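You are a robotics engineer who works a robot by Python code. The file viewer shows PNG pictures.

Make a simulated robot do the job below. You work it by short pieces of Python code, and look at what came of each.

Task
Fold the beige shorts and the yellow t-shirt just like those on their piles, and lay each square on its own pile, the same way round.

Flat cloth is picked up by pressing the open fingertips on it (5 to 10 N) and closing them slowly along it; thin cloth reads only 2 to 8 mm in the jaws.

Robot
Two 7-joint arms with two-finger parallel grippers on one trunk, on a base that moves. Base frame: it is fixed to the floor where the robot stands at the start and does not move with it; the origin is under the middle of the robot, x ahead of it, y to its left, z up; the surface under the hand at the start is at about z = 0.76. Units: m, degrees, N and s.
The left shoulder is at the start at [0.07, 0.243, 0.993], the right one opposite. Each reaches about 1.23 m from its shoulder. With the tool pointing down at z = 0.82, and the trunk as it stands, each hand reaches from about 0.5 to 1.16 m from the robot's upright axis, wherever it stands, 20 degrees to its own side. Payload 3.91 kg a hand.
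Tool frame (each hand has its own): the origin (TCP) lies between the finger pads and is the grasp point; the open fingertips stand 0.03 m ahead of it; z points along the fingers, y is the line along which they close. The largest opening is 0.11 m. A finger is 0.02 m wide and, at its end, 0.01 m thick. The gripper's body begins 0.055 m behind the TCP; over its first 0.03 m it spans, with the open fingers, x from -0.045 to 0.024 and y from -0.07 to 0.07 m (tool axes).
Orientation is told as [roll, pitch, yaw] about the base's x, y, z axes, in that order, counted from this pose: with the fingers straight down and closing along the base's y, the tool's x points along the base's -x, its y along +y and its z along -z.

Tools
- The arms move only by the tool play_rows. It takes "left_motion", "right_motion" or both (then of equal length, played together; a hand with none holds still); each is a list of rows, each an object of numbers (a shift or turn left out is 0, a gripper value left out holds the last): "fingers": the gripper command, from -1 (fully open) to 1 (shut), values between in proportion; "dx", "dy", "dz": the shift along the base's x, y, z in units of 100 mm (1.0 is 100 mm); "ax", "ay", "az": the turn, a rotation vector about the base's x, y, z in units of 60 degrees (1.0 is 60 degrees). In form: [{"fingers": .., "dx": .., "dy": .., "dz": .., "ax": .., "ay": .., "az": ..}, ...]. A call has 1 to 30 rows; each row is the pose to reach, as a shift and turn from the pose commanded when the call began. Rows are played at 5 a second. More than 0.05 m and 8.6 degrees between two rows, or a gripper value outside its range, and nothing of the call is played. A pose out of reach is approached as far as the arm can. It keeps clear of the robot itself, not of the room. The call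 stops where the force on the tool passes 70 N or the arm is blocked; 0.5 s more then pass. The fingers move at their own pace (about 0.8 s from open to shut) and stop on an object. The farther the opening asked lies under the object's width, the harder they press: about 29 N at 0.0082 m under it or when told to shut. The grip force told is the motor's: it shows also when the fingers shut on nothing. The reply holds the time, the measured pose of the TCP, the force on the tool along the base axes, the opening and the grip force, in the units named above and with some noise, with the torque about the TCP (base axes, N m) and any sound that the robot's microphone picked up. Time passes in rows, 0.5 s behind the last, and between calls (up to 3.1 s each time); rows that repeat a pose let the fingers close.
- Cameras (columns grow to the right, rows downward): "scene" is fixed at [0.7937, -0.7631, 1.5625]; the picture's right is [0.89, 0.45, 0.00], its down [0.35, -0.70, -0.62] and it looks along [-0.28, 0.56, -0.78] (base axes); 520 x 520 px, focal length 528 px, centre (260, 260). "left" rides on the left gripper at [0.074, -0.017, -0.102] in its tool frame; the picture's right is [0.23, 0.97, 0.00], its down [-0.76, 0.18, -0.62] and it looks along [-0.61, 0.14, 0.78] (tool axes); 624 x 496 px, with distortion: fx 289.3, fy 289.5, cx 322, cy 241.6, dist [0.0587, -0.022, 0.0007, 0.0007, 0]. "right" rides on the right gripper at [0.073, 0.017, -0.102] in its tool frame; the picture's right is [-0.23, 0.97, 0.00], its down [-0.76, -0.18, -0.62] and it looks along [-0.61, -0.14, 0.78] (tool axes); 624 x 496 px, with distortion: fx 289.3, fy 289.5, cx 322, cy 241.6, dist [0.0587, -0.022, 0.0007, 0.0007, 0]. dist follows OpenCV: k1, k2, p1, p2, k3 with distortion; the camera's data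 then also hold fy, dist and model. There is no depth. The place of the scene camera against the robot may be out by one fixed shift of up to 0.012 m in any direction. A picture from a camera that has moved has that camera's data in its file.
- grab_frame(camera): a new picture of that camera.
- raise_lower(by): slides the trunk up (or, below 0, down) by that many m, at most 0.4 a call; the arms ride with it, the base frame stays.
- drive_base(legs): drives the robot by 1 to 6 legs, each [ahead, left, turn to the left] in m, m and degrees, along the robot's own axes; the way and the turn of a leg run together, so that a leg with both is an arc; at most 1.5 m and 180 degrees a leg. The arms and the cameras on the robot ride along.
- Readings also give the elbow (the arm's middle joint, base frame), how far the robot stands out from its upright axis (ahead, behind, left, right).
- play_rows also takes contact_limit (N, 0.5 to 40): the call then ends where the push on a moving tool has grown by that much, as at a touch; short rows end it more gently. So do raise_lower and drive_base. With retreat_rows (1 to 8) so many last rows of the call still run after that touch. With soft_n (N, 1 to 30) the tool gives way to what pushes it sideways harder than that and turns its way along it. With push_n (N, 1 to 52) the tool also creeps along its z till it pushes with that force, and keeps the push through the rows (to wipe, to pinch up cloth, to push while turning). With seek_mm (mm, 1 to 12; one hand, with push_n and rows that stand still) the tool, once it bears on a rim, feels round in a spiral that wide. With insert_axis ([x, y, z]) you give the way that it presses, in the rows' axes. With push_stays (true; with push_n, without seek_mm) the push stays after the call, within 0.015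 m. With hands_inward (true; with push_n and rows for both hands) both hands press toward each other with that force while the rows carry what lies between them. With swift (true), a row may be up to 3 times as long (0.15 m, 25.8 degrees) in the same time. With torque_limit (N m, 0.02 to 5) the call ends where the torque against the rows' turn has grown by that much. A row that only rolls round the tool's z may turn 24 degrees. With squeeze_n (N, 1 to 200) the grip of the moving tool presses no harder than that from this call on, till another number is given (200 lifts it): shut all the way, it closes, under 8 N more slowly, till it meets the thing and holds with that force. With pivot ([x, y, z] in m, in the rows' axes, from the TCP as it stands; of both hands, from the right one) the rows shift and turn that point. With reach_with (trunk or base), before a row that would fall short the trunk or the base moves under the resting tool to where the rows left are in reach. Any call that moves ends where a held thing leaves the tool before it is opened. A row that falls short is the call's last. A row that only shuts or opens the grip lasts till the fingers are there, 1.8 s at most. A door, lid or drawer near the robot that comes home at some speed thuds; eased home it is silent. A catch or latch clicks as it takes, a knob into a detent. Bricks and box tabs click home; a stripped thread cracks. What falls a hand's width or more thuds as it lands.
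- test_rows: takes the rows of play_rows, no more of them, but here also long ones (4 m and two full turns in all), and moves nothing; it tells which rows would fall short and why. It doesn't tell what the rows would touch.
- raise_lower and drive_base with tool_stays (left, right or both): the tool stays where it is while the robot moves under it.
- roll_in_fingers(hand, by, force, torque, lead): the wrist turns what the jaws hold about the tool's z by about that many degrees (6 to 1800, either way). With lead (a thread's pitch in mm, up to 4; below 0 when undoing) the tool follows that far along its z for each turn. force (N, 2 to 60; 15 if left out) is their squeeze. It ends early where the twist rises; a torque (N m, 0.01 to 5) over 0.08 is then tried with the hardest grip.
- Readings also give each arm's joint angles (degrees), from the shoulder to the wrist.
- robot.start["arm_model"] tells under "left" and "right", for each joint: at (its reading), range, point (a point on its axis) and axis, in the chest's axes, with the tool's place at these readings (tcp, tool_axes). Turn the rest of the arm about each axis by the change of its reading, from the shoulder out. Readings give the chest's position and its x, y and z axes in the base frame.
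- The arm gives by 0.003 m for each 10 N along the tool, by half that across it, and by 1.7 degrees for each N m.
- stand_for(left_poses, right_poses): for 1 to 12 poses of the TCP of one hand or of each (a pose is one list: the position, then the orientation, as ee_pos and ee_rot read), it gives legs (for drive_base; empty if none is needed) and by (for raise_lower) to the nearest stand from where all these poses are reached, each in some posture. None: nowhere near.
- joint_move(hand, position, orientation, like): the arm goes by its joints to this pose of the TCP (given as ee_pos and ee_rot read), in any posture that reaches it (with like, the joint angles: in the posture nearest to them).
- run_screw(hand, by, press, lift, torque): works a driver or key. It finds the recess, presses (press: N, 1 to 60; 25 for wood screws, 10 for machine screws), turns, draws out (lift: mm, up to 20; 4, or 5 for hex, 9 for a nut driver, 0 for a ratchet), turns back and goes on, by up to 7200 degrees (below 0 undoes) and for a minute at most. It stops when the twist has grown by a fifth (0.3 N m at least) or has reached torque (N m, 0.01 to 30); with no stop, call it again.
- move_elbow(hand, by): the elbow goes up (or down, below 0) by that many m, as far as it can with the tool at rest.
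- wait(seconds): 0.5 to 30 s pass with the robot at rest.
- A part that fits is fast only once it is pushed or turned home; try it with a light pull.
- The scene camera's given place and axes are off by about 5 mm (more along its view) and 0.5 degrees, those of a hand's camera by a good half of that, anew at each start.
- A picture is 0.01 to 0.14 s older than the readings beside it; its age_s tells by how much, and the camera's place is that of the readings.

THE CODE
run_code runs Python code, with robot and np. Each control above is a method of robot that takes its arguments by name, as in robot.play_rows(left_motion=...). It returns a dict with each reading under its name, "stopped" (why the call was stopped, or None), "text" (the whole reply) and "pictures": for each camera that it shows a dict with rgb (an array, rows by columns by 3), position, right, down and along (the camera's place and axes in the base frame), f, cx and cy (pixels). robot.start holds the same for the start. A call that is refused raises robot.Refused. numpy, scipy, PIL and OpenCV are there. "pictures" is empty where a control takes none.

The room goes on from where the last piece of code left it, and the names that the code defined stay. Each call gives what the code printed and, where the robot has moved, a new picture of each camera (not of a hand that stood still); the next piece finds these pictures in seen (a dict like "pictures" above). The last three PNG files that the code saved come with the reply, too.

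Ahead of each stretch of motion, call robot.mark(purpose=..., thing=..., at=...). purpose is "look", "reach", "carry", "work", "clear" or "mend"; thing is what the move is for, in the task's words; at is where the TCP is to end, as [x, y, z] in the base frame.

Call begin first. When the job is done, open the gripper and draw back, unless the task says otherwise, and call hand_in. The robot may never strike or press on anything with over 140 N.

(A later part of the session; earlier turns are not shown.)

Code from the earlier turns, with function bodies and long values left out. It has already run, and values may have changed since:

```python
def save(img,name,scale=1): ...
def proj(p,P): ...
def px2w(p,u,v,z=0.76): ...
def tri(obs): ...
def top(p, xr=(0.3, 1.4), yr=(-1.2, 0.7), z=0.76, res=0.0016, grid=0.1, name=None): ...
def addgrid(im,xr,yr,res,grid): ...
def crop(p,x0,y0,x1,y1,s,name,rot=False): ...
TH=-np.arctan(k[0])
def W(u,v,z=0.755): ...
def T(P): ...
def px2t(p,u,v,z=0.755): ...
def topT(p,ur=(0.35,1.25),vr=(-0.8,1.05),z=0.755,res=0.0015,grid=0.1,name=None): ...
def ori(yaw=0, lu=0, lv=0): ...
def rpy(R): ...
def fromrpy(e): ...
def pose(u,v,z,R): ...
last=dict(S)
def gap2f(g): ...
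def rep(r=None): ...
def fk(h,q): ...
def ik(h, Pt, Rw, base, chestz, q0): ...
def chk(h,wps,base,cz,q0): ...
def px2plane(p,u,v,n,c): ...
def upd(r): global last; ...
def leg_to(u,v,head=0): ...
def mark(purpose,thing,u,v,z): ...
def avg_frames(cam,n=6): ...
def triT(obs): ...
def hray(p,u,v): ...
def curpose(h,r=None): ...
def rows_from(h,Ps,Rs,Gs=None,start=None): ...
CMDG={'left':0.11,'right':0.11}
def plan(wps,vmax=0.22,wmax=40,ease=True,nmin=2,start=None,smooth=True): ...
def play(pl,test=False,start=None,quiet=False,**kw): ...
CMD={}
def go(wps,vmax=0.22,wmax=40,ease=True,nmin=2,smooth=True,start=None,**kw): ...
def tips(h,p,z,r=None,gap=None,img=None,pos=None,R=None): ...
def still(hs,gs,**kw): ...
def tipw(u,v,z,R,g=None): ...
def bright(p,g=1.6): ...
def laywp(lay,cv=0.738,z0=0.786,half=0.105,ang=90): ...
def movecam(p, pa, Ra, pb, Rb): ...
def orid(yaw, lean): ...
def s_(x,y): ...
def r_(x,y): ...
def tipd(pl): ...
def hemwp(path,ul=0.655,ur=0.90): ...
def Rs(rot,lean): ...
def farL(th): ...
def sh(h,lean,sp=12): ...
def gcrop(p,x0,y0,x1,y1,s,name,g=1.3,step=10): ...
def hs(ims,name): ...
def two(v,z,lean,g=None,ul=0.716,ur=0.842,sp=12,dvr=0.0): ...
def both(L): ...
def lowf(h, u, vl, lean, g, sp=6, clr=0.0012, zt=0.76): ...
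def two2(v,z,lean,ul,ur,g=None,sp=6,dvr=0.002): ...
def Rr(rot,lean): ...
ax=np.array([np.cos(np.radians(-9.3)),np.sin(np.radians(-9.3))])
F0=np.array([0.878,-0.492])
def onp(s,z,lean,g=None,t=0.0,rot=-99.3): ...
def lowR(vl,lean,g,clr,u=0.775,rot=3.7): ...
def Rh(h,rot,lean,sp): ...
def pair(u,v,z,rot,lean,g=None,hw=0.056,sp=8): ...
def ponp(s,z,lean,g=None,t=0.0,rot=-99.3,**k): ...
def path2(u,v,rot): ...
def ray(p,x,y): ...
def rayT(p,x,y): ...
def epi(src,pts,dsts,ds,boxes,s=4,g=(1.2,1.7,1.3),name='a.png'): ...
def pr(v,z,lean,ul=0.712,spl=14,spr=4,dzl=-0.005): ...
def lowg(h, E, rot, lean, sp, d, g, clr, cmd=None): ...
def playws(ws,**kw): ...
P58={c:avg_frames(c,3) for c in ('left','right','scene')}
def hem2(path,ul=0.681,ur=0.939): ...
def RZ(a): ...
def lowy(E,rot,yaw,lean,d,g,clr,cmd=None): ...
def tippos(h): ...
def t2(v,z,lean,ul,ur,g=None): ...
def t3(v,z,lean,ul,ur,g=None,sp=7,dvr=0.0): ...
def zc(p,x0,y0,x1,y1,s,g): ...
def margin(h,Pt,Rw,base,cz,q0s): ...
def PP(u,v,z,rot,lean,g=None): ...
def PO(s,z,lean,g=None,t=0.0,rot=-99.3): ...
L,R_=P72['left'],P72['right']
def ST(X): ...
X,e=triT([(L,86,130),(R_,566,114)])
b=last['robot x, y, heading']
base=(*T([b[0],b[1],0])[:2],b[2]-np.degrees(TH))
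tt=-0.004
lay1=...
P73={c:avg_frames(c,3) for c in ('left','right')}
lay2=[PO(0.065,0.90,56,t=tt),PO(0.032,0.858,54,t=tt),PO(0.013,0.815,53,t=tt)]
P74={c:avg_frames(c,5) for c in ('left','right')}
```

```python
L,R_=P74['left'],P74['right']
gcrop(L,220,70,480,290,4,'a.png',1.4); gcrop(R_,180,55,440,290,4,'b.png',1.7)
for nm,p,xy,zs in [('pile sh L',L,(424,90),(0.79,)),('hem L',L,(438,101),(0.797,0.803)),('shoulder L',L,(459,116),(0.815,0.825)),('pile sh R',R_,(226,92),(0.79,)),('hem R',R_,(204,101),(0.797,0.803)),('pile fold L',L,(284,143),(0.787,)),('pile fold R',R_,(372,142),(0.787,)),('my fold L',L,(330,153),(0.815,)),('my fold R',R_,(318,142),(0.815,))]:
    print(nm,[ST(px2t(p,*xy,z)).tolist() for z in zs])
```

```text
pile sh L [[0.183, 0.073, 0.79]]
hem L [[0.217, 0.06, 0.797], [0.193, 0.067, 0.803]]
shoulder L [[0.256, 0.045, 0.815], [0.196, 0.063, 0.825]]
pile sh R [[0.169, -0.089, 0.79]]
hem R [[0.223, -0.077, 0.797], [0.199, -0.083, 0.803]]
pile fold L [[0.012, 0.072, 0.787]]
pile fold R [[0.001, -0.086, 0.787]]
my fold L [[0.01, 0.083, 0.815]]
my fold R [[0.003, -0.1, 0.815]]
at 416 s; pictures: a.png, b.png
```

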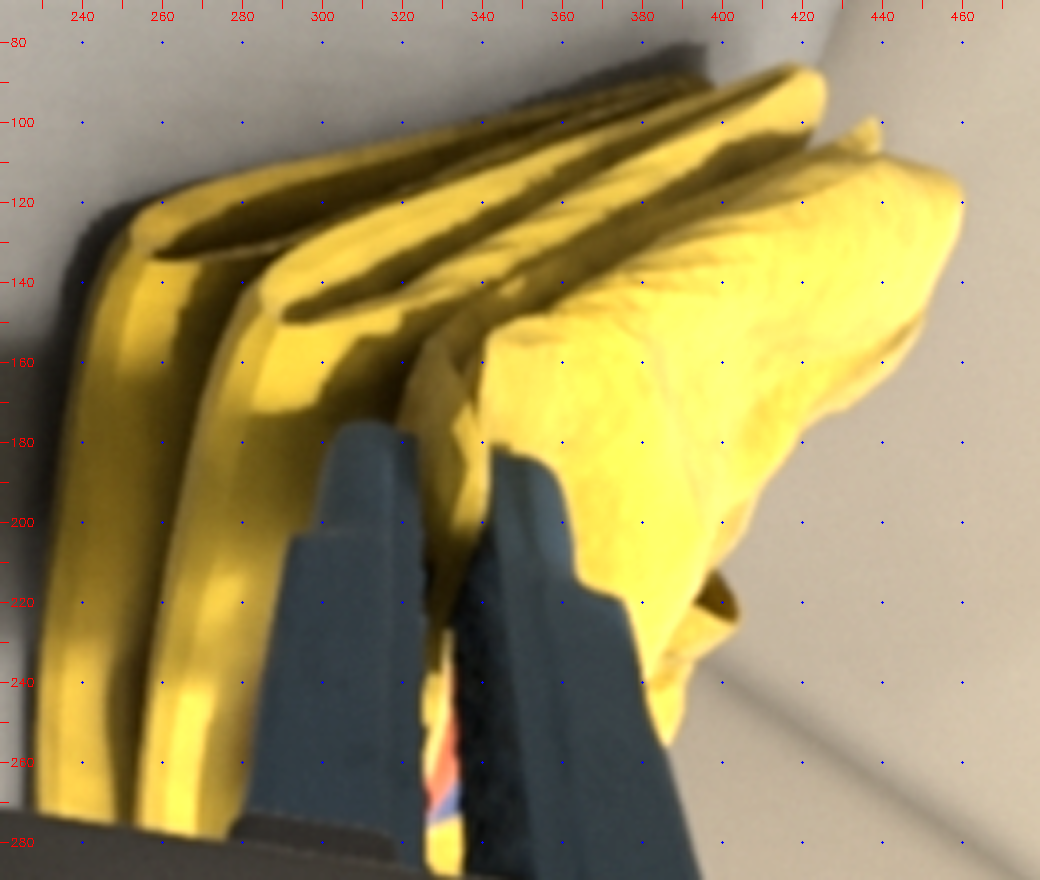

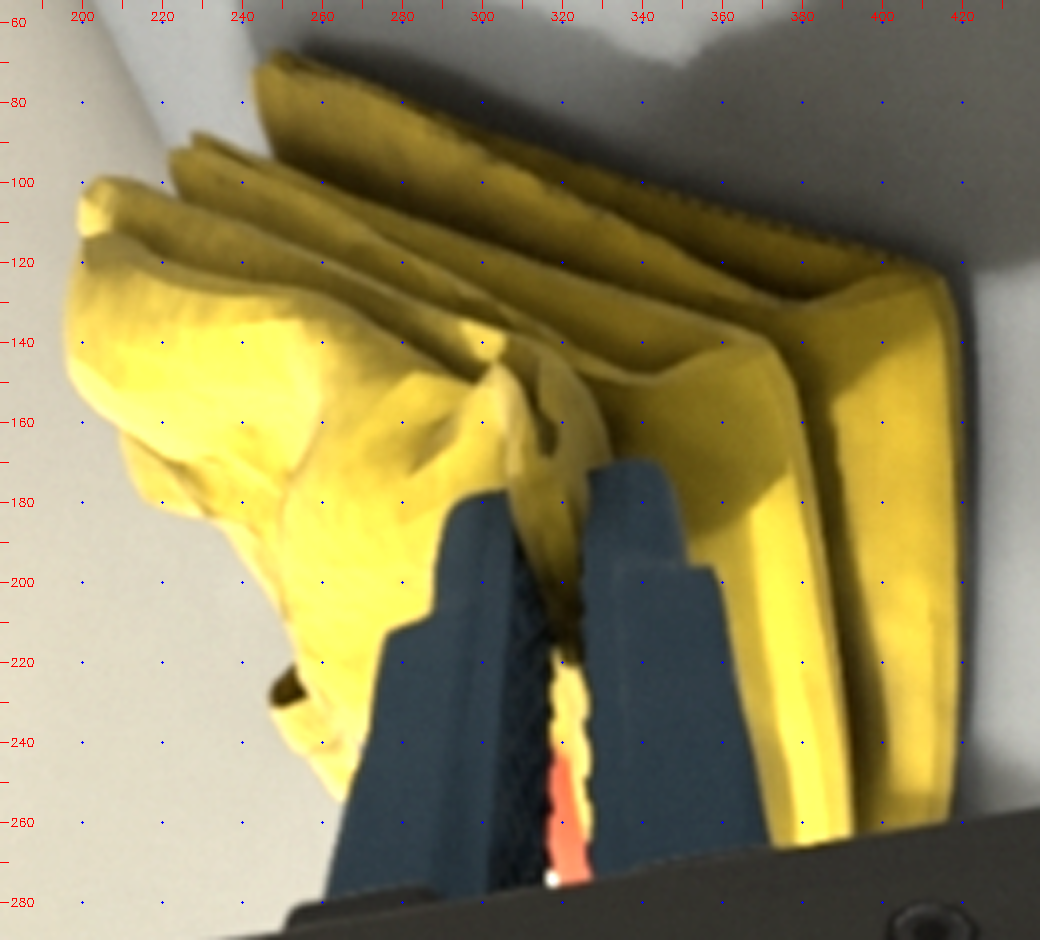

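```python
mark('carry','yellow t-shirt',0.851,-0.558,0.83)
r=go(both([PO(0.008,0.812,53,t=tt)]),vmax=0.02,start=dict(CMD),quiet=True)
mark('clear','yellow t-shirt',0.80,-0.56,1.02)
r=still(['left','right'],[0.02])
a1=PO(-0.022,0.832,53,t=tt); a2=PO(-0.05,0.875,50,0.03,t=tt)
wl=[a1[0],a2[0],tipw(0.85,-0.385,0.95,Rh('left',-85,36,6),0.045),tipw(0.885,-0.35,1.0,Rh('left',-70,24,4),0.06)]
wr=[a1[1],a2[1],tipw(0.82,-0.55,0.945,Rh('right',-85,42,3),0.045),tipw(0.83,-0.555,1.0,Rh('right',-70,34,0),0.06)]
r=go({'left':wl,'right':wr},vmax=0.12,wmax=30,start=dict(CMD))
P75={c:avg_frames(c,6) for c in ('left','right')}
hs([bright(P75['left'],1.3)['rgb'],bright(P75['right'],1.5)['rgb']],'a.png')
hs([topT(bright(P75[c],1.3),(0.83,1.11),(-0.65,-0.37),0.82,0.0004,0.05) for c in ('left','right')],'b.png')
```

```text
2 rows: every row is in reach
13 rows: every row is in reach
t 423.2 stopped None
left T [ 0.8721 -0.3528  1.0271] rpyT [ 24.2  -3.7 -71.7] F [-0.6  0.3  0.1] gap 0.0609 grip 0.0 q [98.0, 18.6, -109.9, 85.2, -104.2, 83.0, -145.3] elb [0.84 0.12 1.35]
right T [ 0.8125 -0.5623  1.0243] rpyT [-33.9   0.  110.2] F [0.  0.  0.4] gap 0.0584 grip 0.0 q [85.8, 40.0, -93.3, 80.2, 98.9, -50.8, -111.2] elb [ 0.21 -0.58  1.25]
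base T [0.137 0.171] head -36.6 chest z 1.2856 out [1.02, 0.27, 0.47, 0.65]
at 423 s; pictures: scene, right, left, a.png, b.png
```

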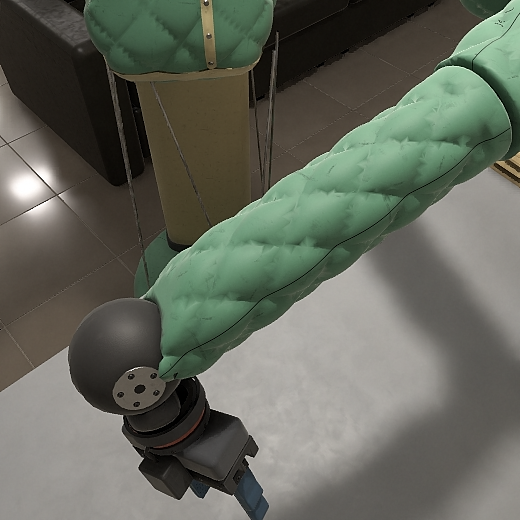

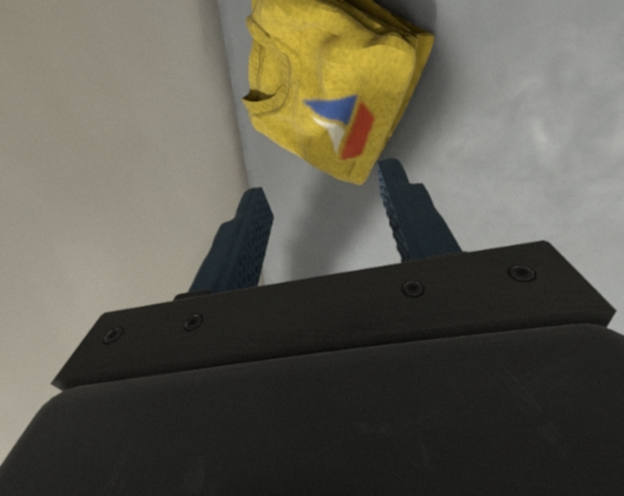

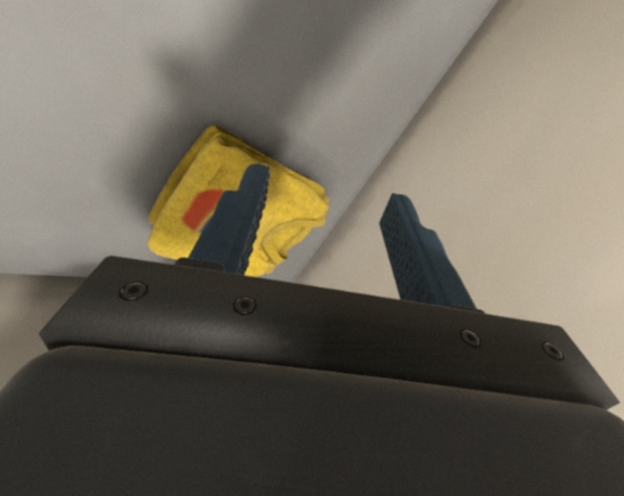

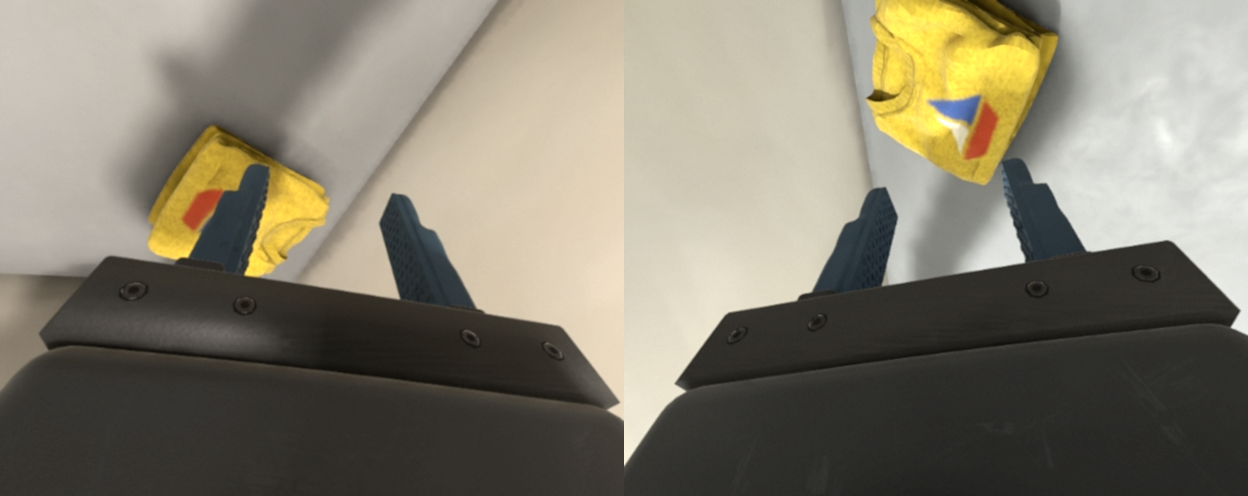

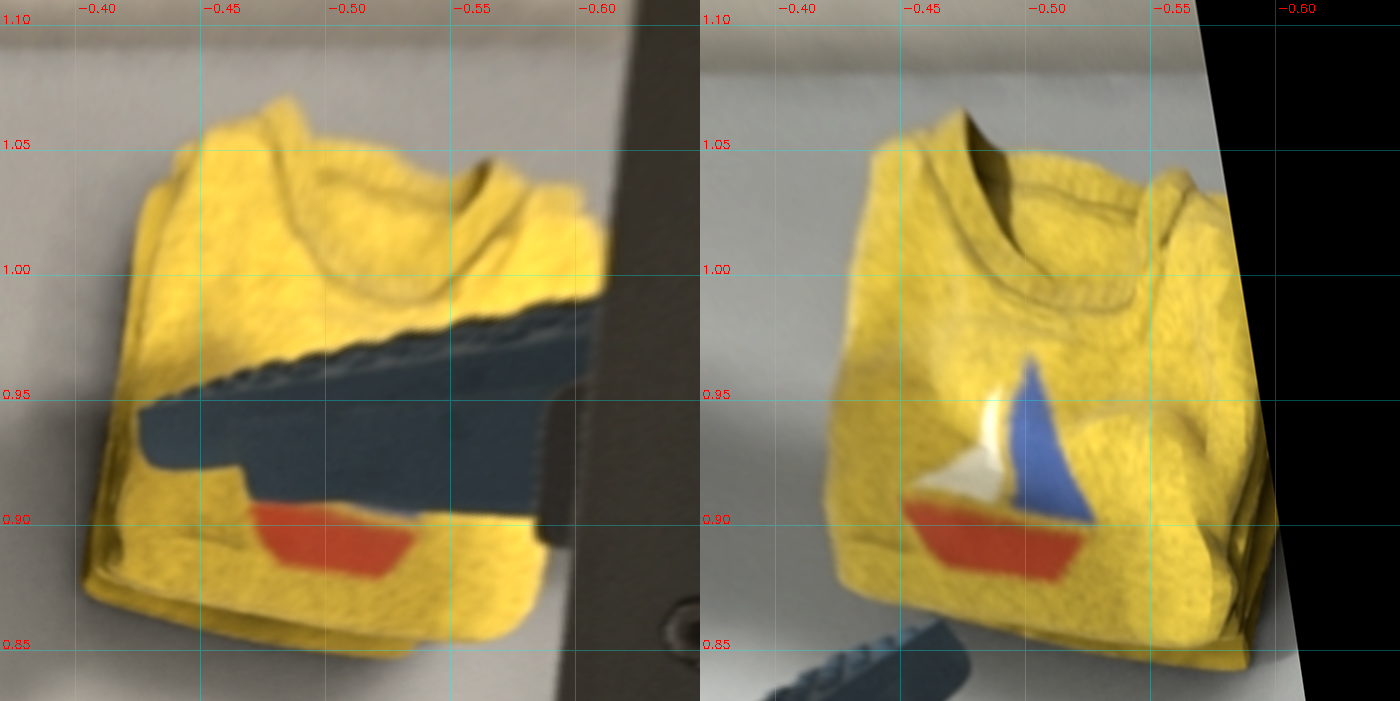

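```python
L,R_=avg_frames('left',10),avg_frames('right',10)
gcrop(L,135,110,345,290,5,'a.png',1.25); gcrop(R_,230,0,450,200,5,'b.png',1.6)
for nm,a,b in [('left collar tip',(329,224),(243,98)),('right collar tip',(285,258),(249,19)),('hull bottom L',(207,190),(359,155)),('hull bottom R',(183,218),(375,118)),('fold corner L',(217,138),(361,184)),('fold corner R',(150,248),(415,42))]:
    X,e=triT([(L,*a),(R_,*b)]); print(nm,X,ST(X),e)
print('pile model:'); 
Lp=P58['left']
for nm,xy in [('collar L',(1.075,-0.481)),('collar R',(1.063,-0.573)),('hull bottom L',(0.899,-0.479)),('hull bottom R',(0.893,-0.519)),('fold L',(0.891,-0.419)),('fold R',(0.866,-0.571))]: print(nm,ST([*xy,0.793]))
```

```text
left collar tip [ 1.0672 -0.477   0.8243] [0.184 0.045 0.824] [[-3.2, -2.4], [-4.7, -0.0]]
right collar tip [ 1.0412 -0.5636  0.8194] [ 0.173 -0.044  0.819] [[-1.2, -0.8], [-2.3, -0.2]]
hull bottom L [ 0.8863 -0.4698  0.8279] [0.005 0.023 0.828] [[-3.1, -1.5], [-2.9, -0.6]]
hull bottom R [ 0.8761 -0.5151  0.826 ] [ 0.002 -0.023  0.826] [[-1.9, -0.7], [-2.0, -0.5]]
fold corner L [ 0.883  -0.4181  0.8091] [-0.007  0.074  0.809] [[-2.7, -1.5], [-2.1, -0.5]]
fold corner R [ 0.8591 -0.5799  0.8132] [-0.004 -0.09   0.813] [[-0.8, -0.2], [-1.0, -0.3]]
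pile model:
collar L [0.193 0.043 0.793]
collar R [ 0.196 -0.05   0.793]
hull bottom L [0.019 0.016 0.793]
hull bottom R [ 0.019 -0.024  0.793]
fold L [0.001 0.074 0.793]
fold R [ 0.001 -0.08   0.793]
at 423 s; pictures: a.png, b.png
```

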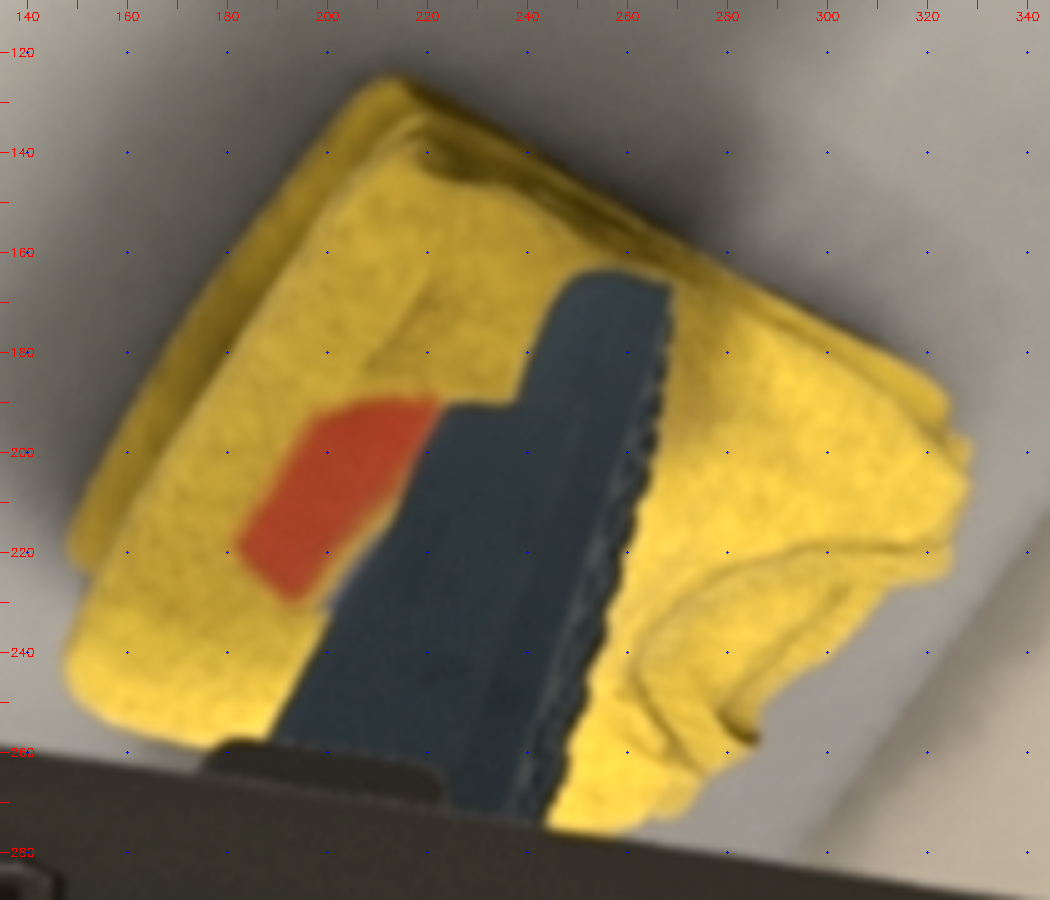

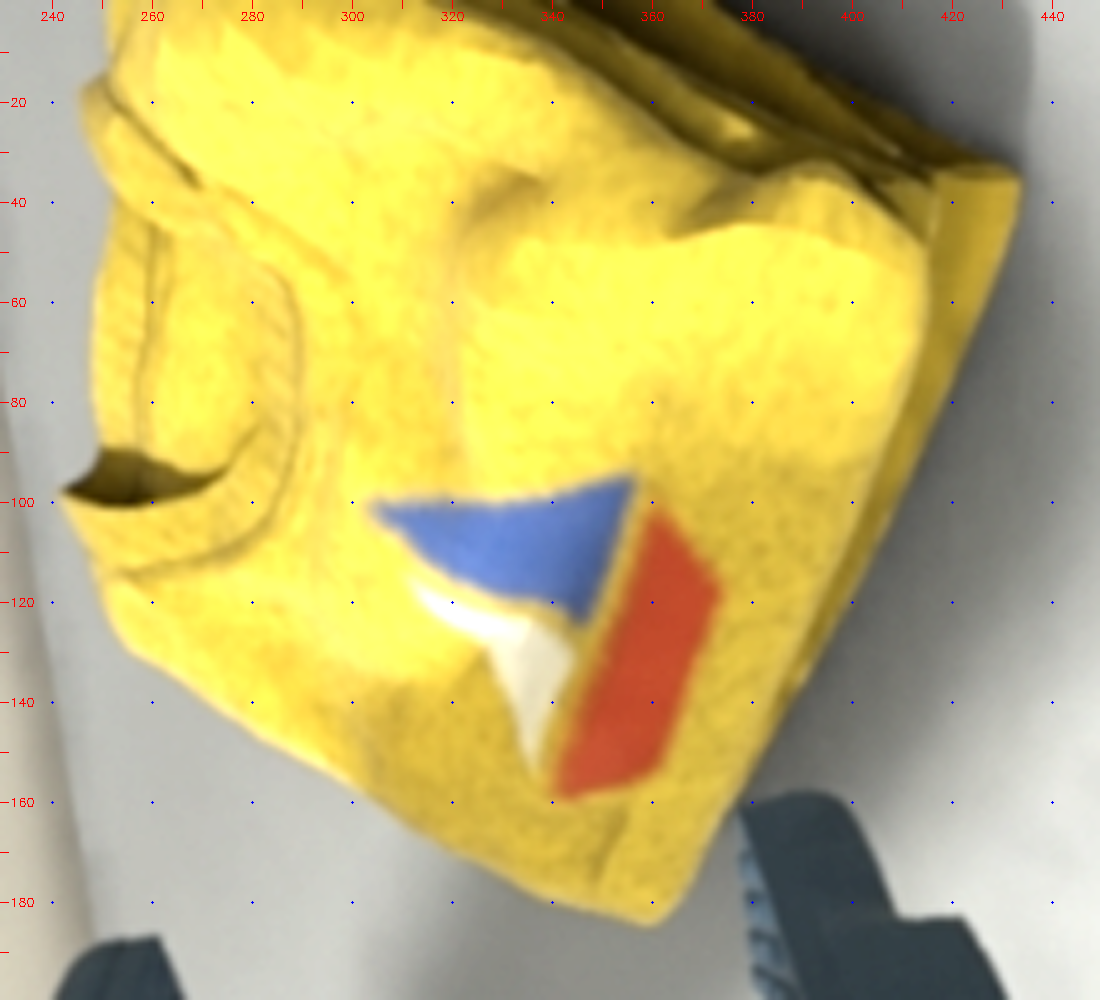

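```python
L4,R4=P74['left'],P74['right']
for nm,p,pts in (('L',L4,[(459,118),(450,148),(435,168),(420,178),(407,200),(397,212),(404,222),(392,240),(386,255)]),('R',R4,[(197,140),(212,168),(233,184),(248,205),(256,222),(248,231),(263,253)])):
    for xy in pts:
        c,d=rayT(p,*xy); s0=ST(c); s1=ST(c+d)
        print(nm,xy,[ST(c+d*((t-s0[1])/(s1[1]-s0[1]))).tolist() for t in (0.04,0,-0.04)])
X,e=triT([(L4,403,222),(R4,248,231)]); print('bump',ST(X),e)
# sail points seen by the right camera now and before letting go are few; use left/right for the hull's top corners
for nm,a,b in [('hull top L',(222,189),(341,158)),('hull top R',(193,230),(361,100)),('hull bot L',(198,193),(361,153)),('neck',(262,243),(289,72))]:
    X,e=triT([(L,*a),(R_,*b)]); print(nm,ST(X),e)
```

```text
L (459, 118) [[0.267, 0.04, 0.814], [0.399, -0.0, 0.793], [0.53, -0.04, 0.771]]
L (450, 148) [[0.186, 0.04, 0.835], [0.288, 0.0, 0.82], [0.39, -0.04, 0.806]]
L (435, 168) [[0.138, 0.04, 0.84], [0.223, 0.0, 0.827], [0.307, -0.04, 0.815]]
L (420, 178) [[0.113, 0.04, 0.838], [0.188, -0.0, 0.825], [0.263, -0.04, 0.812]]
L (407, 200) [[0.079, 0.04, 0.844], [0.141, 0.0, 0.833], [0.204, -0.04, 0.822]]
L (397, 212) [[0.061, 0.04, 0.845], [0.117, 0.0, 0.835], [0.174, -0.04, 0.824]]
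L (404, 222) [[0.056, 0.04, 0.853], [0.111, 0.0, 0.845], [0.165, -0.04, 0.838]]
L (392, 240) [[0.036, 0.04, 0.855], [0.083, -0.0, 0.848], [0.13, -0.04, 0.842]]
L (386, 255) [[0.023, 0.04, 0.858], [0.066, 0.0, 0.853], [0.108, -0.04, 0.847]]
R (197, 140) [[0.49, 0.04, 0.777], [0.369, -0.0, 0.797], [0.249, -0.04, 0.818]]
R (212, 168) [[0.353, 0.04, 0.801], [0.261, 0.0, 0.817], [0.168, -0.04, 0.832]]
R (233, 184) [[0.276, 0.04, 0.8], [0.199, -0.0, 0.816], [0.123, -0.04, 0.831]]
R (248, 205) [[0.212, 0.04, 0.809], [0.148, 0.0, 0.823], [0.085, -0.04, 0.836]]
R (256, 222) [[0.173, 0.04, 0.818], [0.118, 0.0, 0.83], [0.062, -0.04, 0.842]]
R (248, 231) [[0.167, 0.04, 0.832], [0.113, 0.0, 0.841], [0.058, -0.04, 0.85]]
R (263, 253) [[0.123, 0.04, 0.837], [0.078, 0.0, 0.845], [0.032, -0.04, 0.853]]
bump [ 0.112 -0.001  0.843] [[-1.7, -0.9], [-1.6, 0.9]]
hull top L [0.019 0.034 0.834] [[0.0, 0.1], [0.0, 0.0]]
hull top R [ 0.02  -0.034  0.829] [[-0.5, -0.2], [-0.6, -0.1]]
hull bot L [-0.     0.017  0.83 ] [[-0.9, -0.4], [-0.8, -0.2]]
neck [ 0.109 -0.022  0.83 ] [[-1.5, -0.9], [-2.3, -0.3]]
at 423 s; pictures: none, as the robot has not moved
```

```python
from PIL import Image
import numpy as np
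ims={}
for c in ['scene','left','right']:
    fr=[]
    for i in range(4):
        r=robot.grab_frame(camera=c)
        p=r['pictures'][c] if 'pictures' in r else r
        fr.append(p['rgb'].astype(float))
    ims[c]=np.mean(fr,0).astype(np.uint8)
    im=Image.fromarray(ims[c]); im=im.resize((im.width*2,im.height*2),Image.LANCZOS); im.save(f'/tmp/fin_{c}.png')
print(r['text'][:1500])
```

```text
taken
at 423 s; pictures: fin_scene.png, fin_left.png, fin_right.png
```

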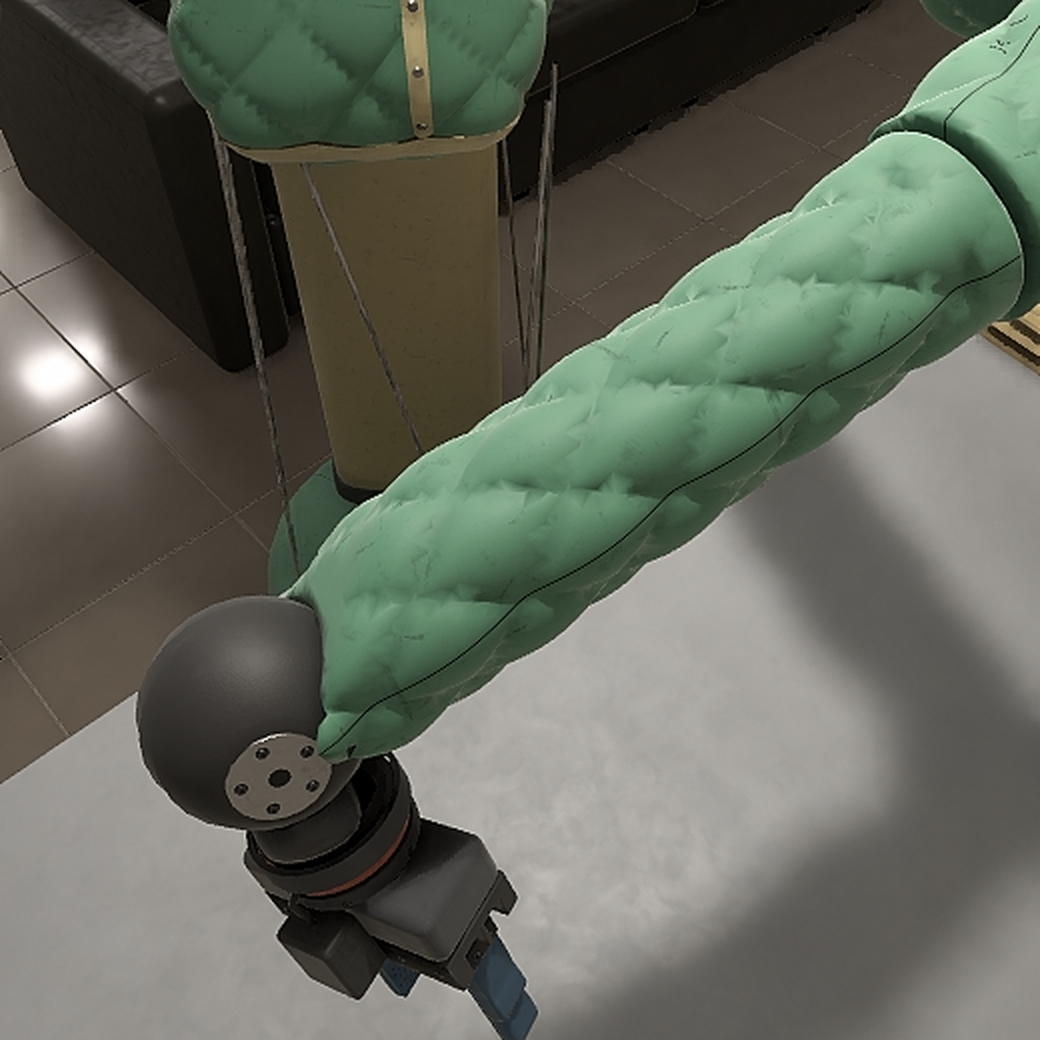

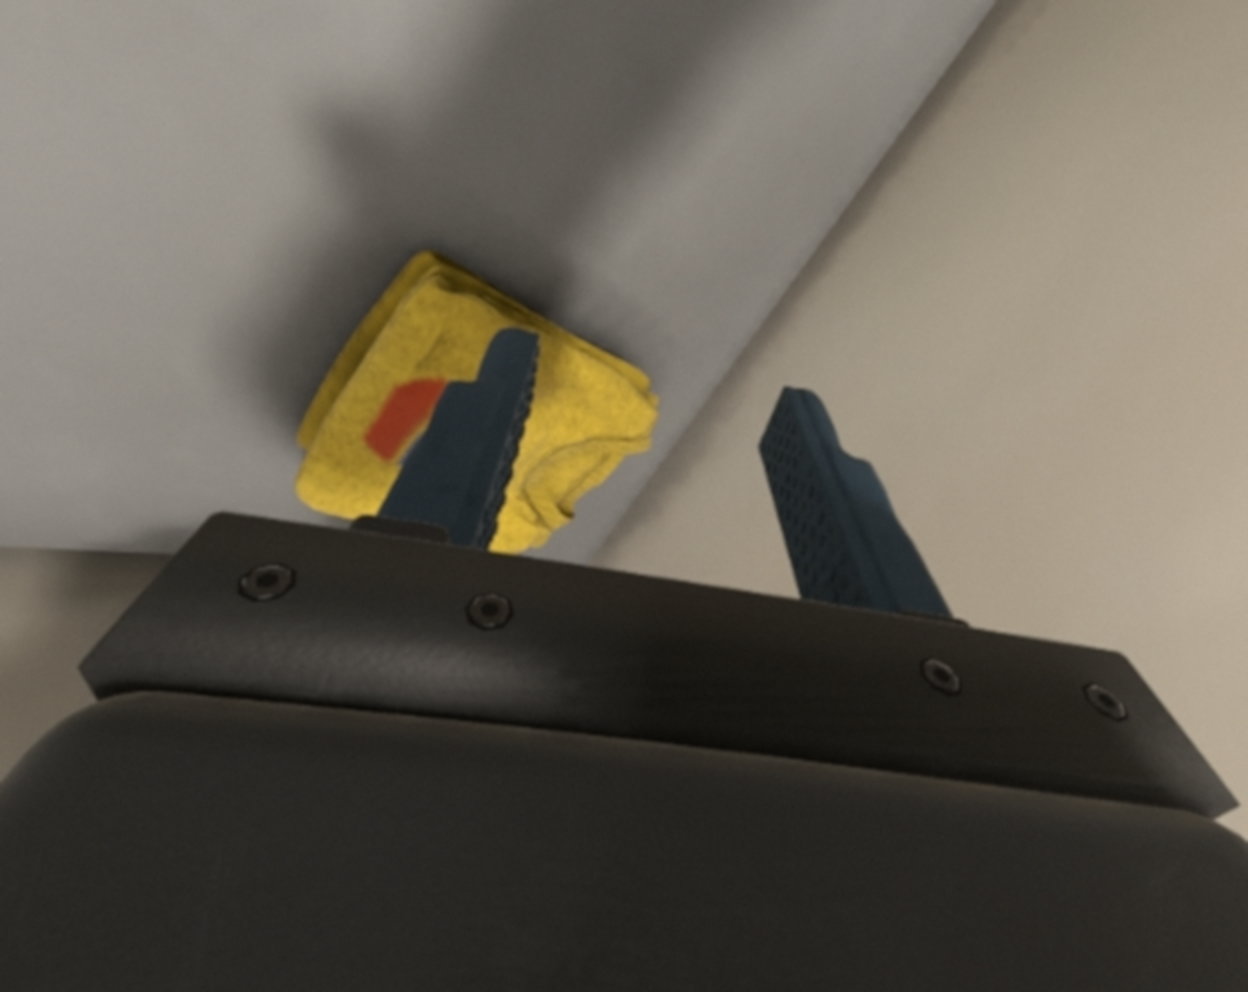

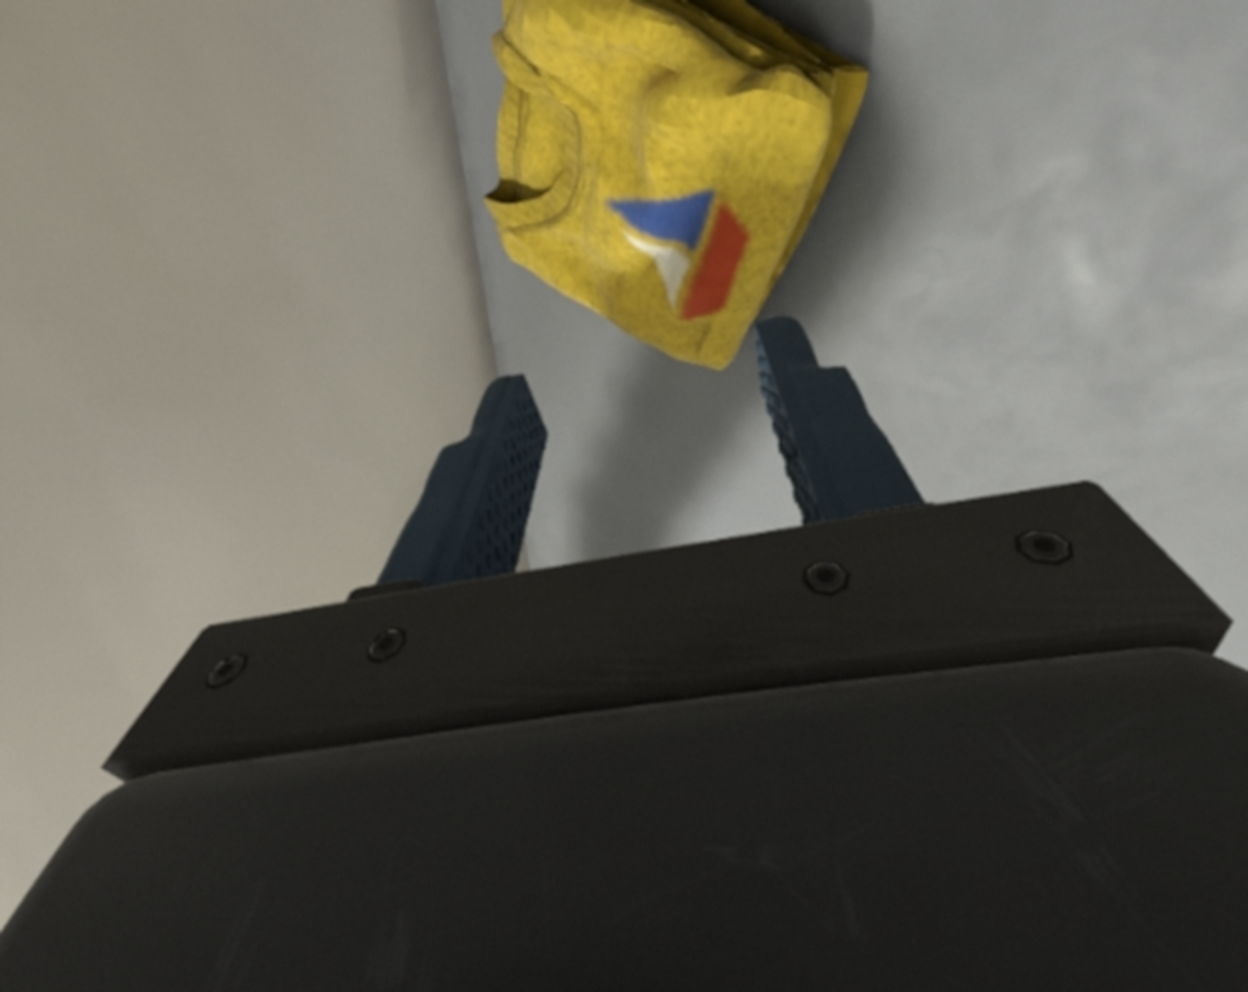

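```python
def crop(c,box,k,name):
    im=Image.fromarray(ims[c]).crop(box); im=im.resize((im.width*k,im.height*k),Image.BICUBIC); im.save(name)
crop('right',(220,0,460,200),5,'/tmp/c_r.png')
crop('left',(130,110,350,290),5,'/tmp/c_l.png')
```

```text
at 423 s; pictures: c_r.png, c_l.png
```

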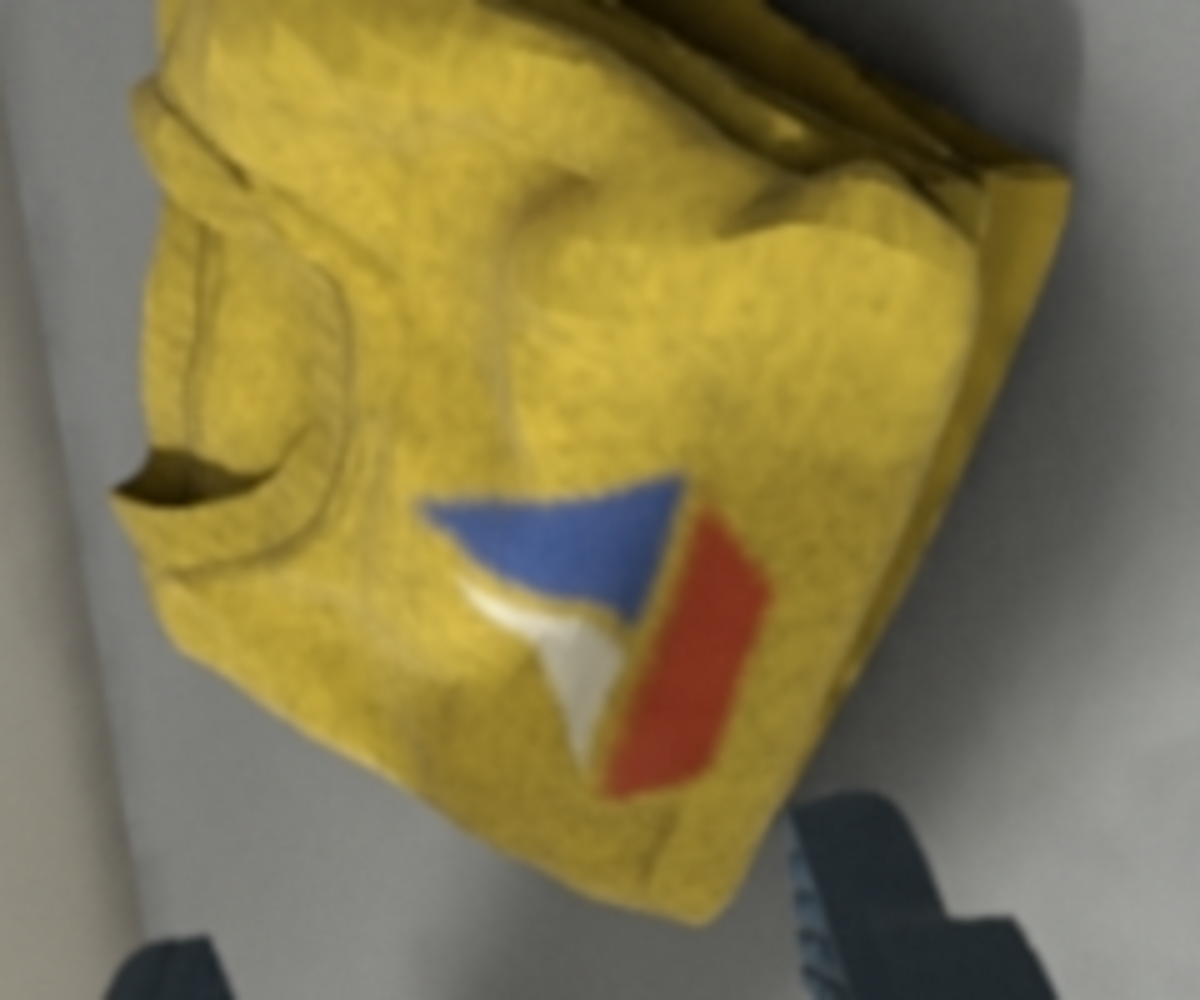

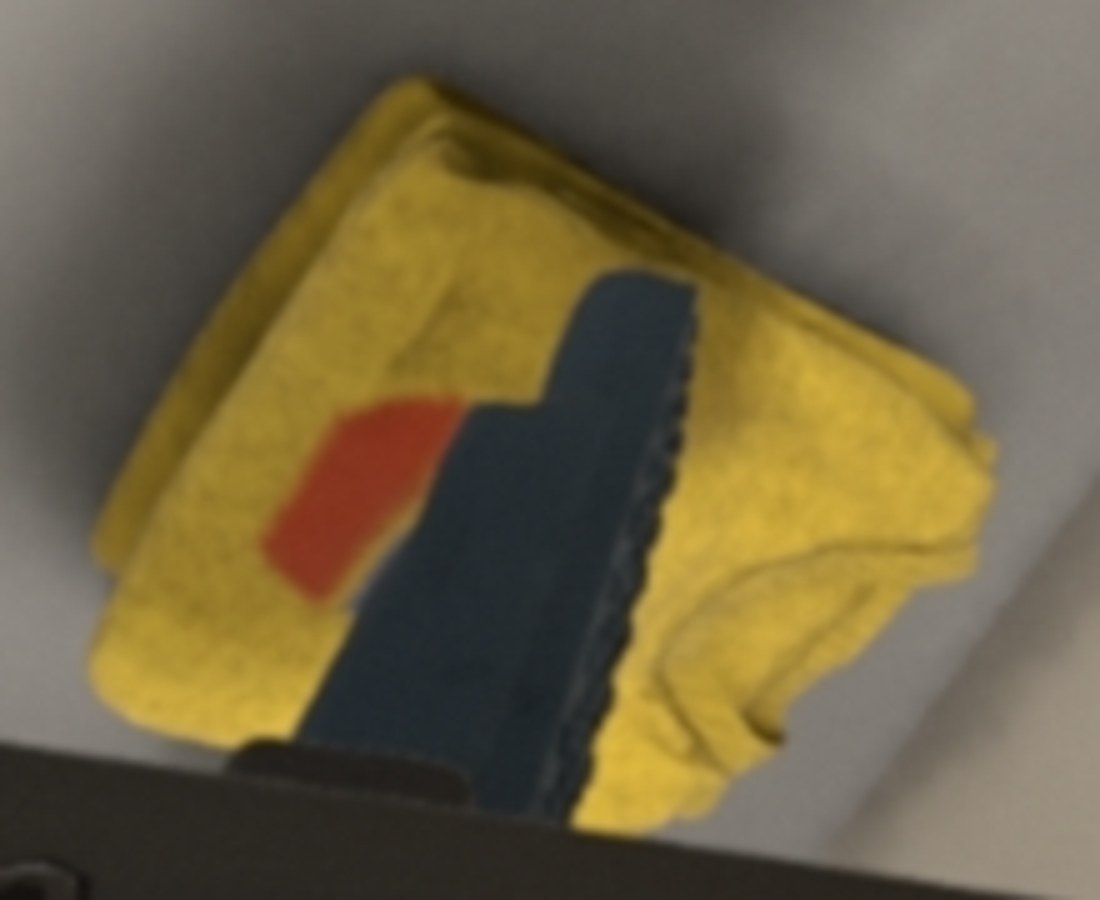

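```python
print(F0,ax,F0+ax*0.1, tippos('left'),tippos('right'))
for h in ['left','right']:
    c,Rc=curpose(h); print(h,np.round(c,3),[np.round(T(Rc.apply(e)),2) for e in np.eye(3)])
print(CMDG)
```

```text
[ 0.878 -0.492] [ 0.98685572 -0.16160382] [ 0.97668557 -0.50816038] [ 0.8843 -0.3506  0.9998] [ 0.8282 -0.5565  0.9994]
left [ 0.872 -0.353  1.027] [array([-0.31,  0.95, -0.06]), array([0.86, 0.31, 0.41]), array([ 0.41,  0.07, -0.91])]
right [ 0.812 -0.562  1.024] [array([ 0.34, -0.94,  0.  ]), array([-0.78, -0.29, -0.56]), array([ 0.52,  0.19, -0.83])]
{'left': np.float64(0.06), 'right': np.float64(0.06)}
at 423 s; pictures: none, as the robot has not moved
```

```python
pc=F0+ax*0.103+np.array([-ax[1],ax[0]])*(-0.008)
Rp=Rh('right',-76,8,0)
w1=tipw(pc[0]-0.03,pc[1]-0.01,0.92,Rh('right',-75,13,0),0.035); w2=tipw(pc[0],pc[1],0.858,Rp,0.035); w3=tipw(pc[0],pc[1],0.800,Rp,None)
ok=play(plan({'right':[w1,w2,w3]},0.2,40,True,2,dict(CMD)),test=True,start=dict(CMD))
print(ok,pc)
if ok:
    mark('reach','yellow t-shirt',*w2[0])
    r=go({'right':[w1,w2]},vmax=0.2,wmax=40,start=dict(CMD))
```

```text
9 rows: every row is in reach
True [ 0.97835331 -0.51654004]
8 rows: every row is in reach
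t 425.4 stopped None
left T [ 0.873  -0.3515  1.0272] rpyT [ 24.2  -3.8 -71.7] F [-0.5  0.2  0. ] gap 0.0609 grip 0.1 q [97.9, 18.6, -110.0, 85.4, -104.4, 82.9, -145.0] elb [0.84 0.12 1.35]
right T [ 0.9731 -0.517   0.8878] rpyT [-7.600e+00 -1.000e-01  1.042e+02] F [ 0.1 -0.4  0.2] gap 0.0343 grip 0.0 q [81.4, 6.0, -100.1, 33.5, 97.4, -69.2, -114.1] elb [ 0.46 -0.4   1.2 ]
base T [0.137 0.171] head -36.6 chest z 1.2886 out [1.14, 0.27, 0.48, 0.35]
at 425 s; pictures: scene, right
```

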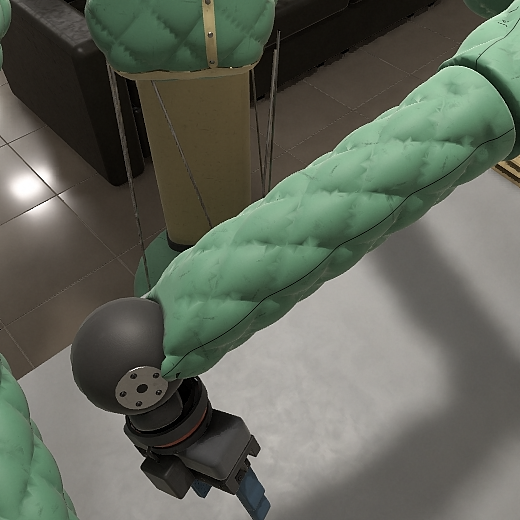

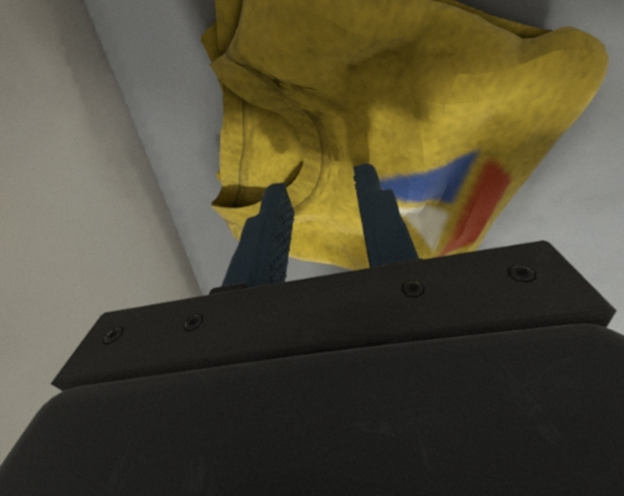

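```python
import cv2
pr=robot.grab_frame(camera='right')['pictures']['right']; pl_=robot.grab_frame(camera='left')['pictures']['left']
def prj(p,X):
    Rm=np.array([p['right'],p['down'],p['along']]); x=Rm@(np.array(W(*X))-np.array(p['position']))
    uv,_=cv2.projectPoints(x.reshape(1,3),np.zeros(3),np.zeros(3),np.array([[p['f'],0,p['cx']],[0,p.get('fy',p['f']),p['cy']],[0,0,1.]]),np.array(p['dist'],float))
    return uv.ravel()
c,Rc=curpose('right'); y=T(Rc.apply([0,1,0])); tp=tippos('right')
for nm,p in [('r',pr),('l',pl_)]:
    im=cv2.resize(p['rgb'],None,fx=2,fy=2,interpolation=cv2.INTER_CUBIC)
    for ds,col in [(0,(255,0,0)),(-0.02,(0,255,255))]:
        for sg in (-1,1):
            for z in (0.84,0.825,0.81):
                X=tp+sg*0.022*y; X[:2]+=ax*ds; X[2]=z
                q=prj(p,X)*2; cv2.circle(im,(int(q[0]),int(q[1])),4,col,-1)
    Image.fromarray(im).save(f'/tmp/p_{nm}.png')
```

```text
at 425 s; pictures: p_r.png, p_l.png
```

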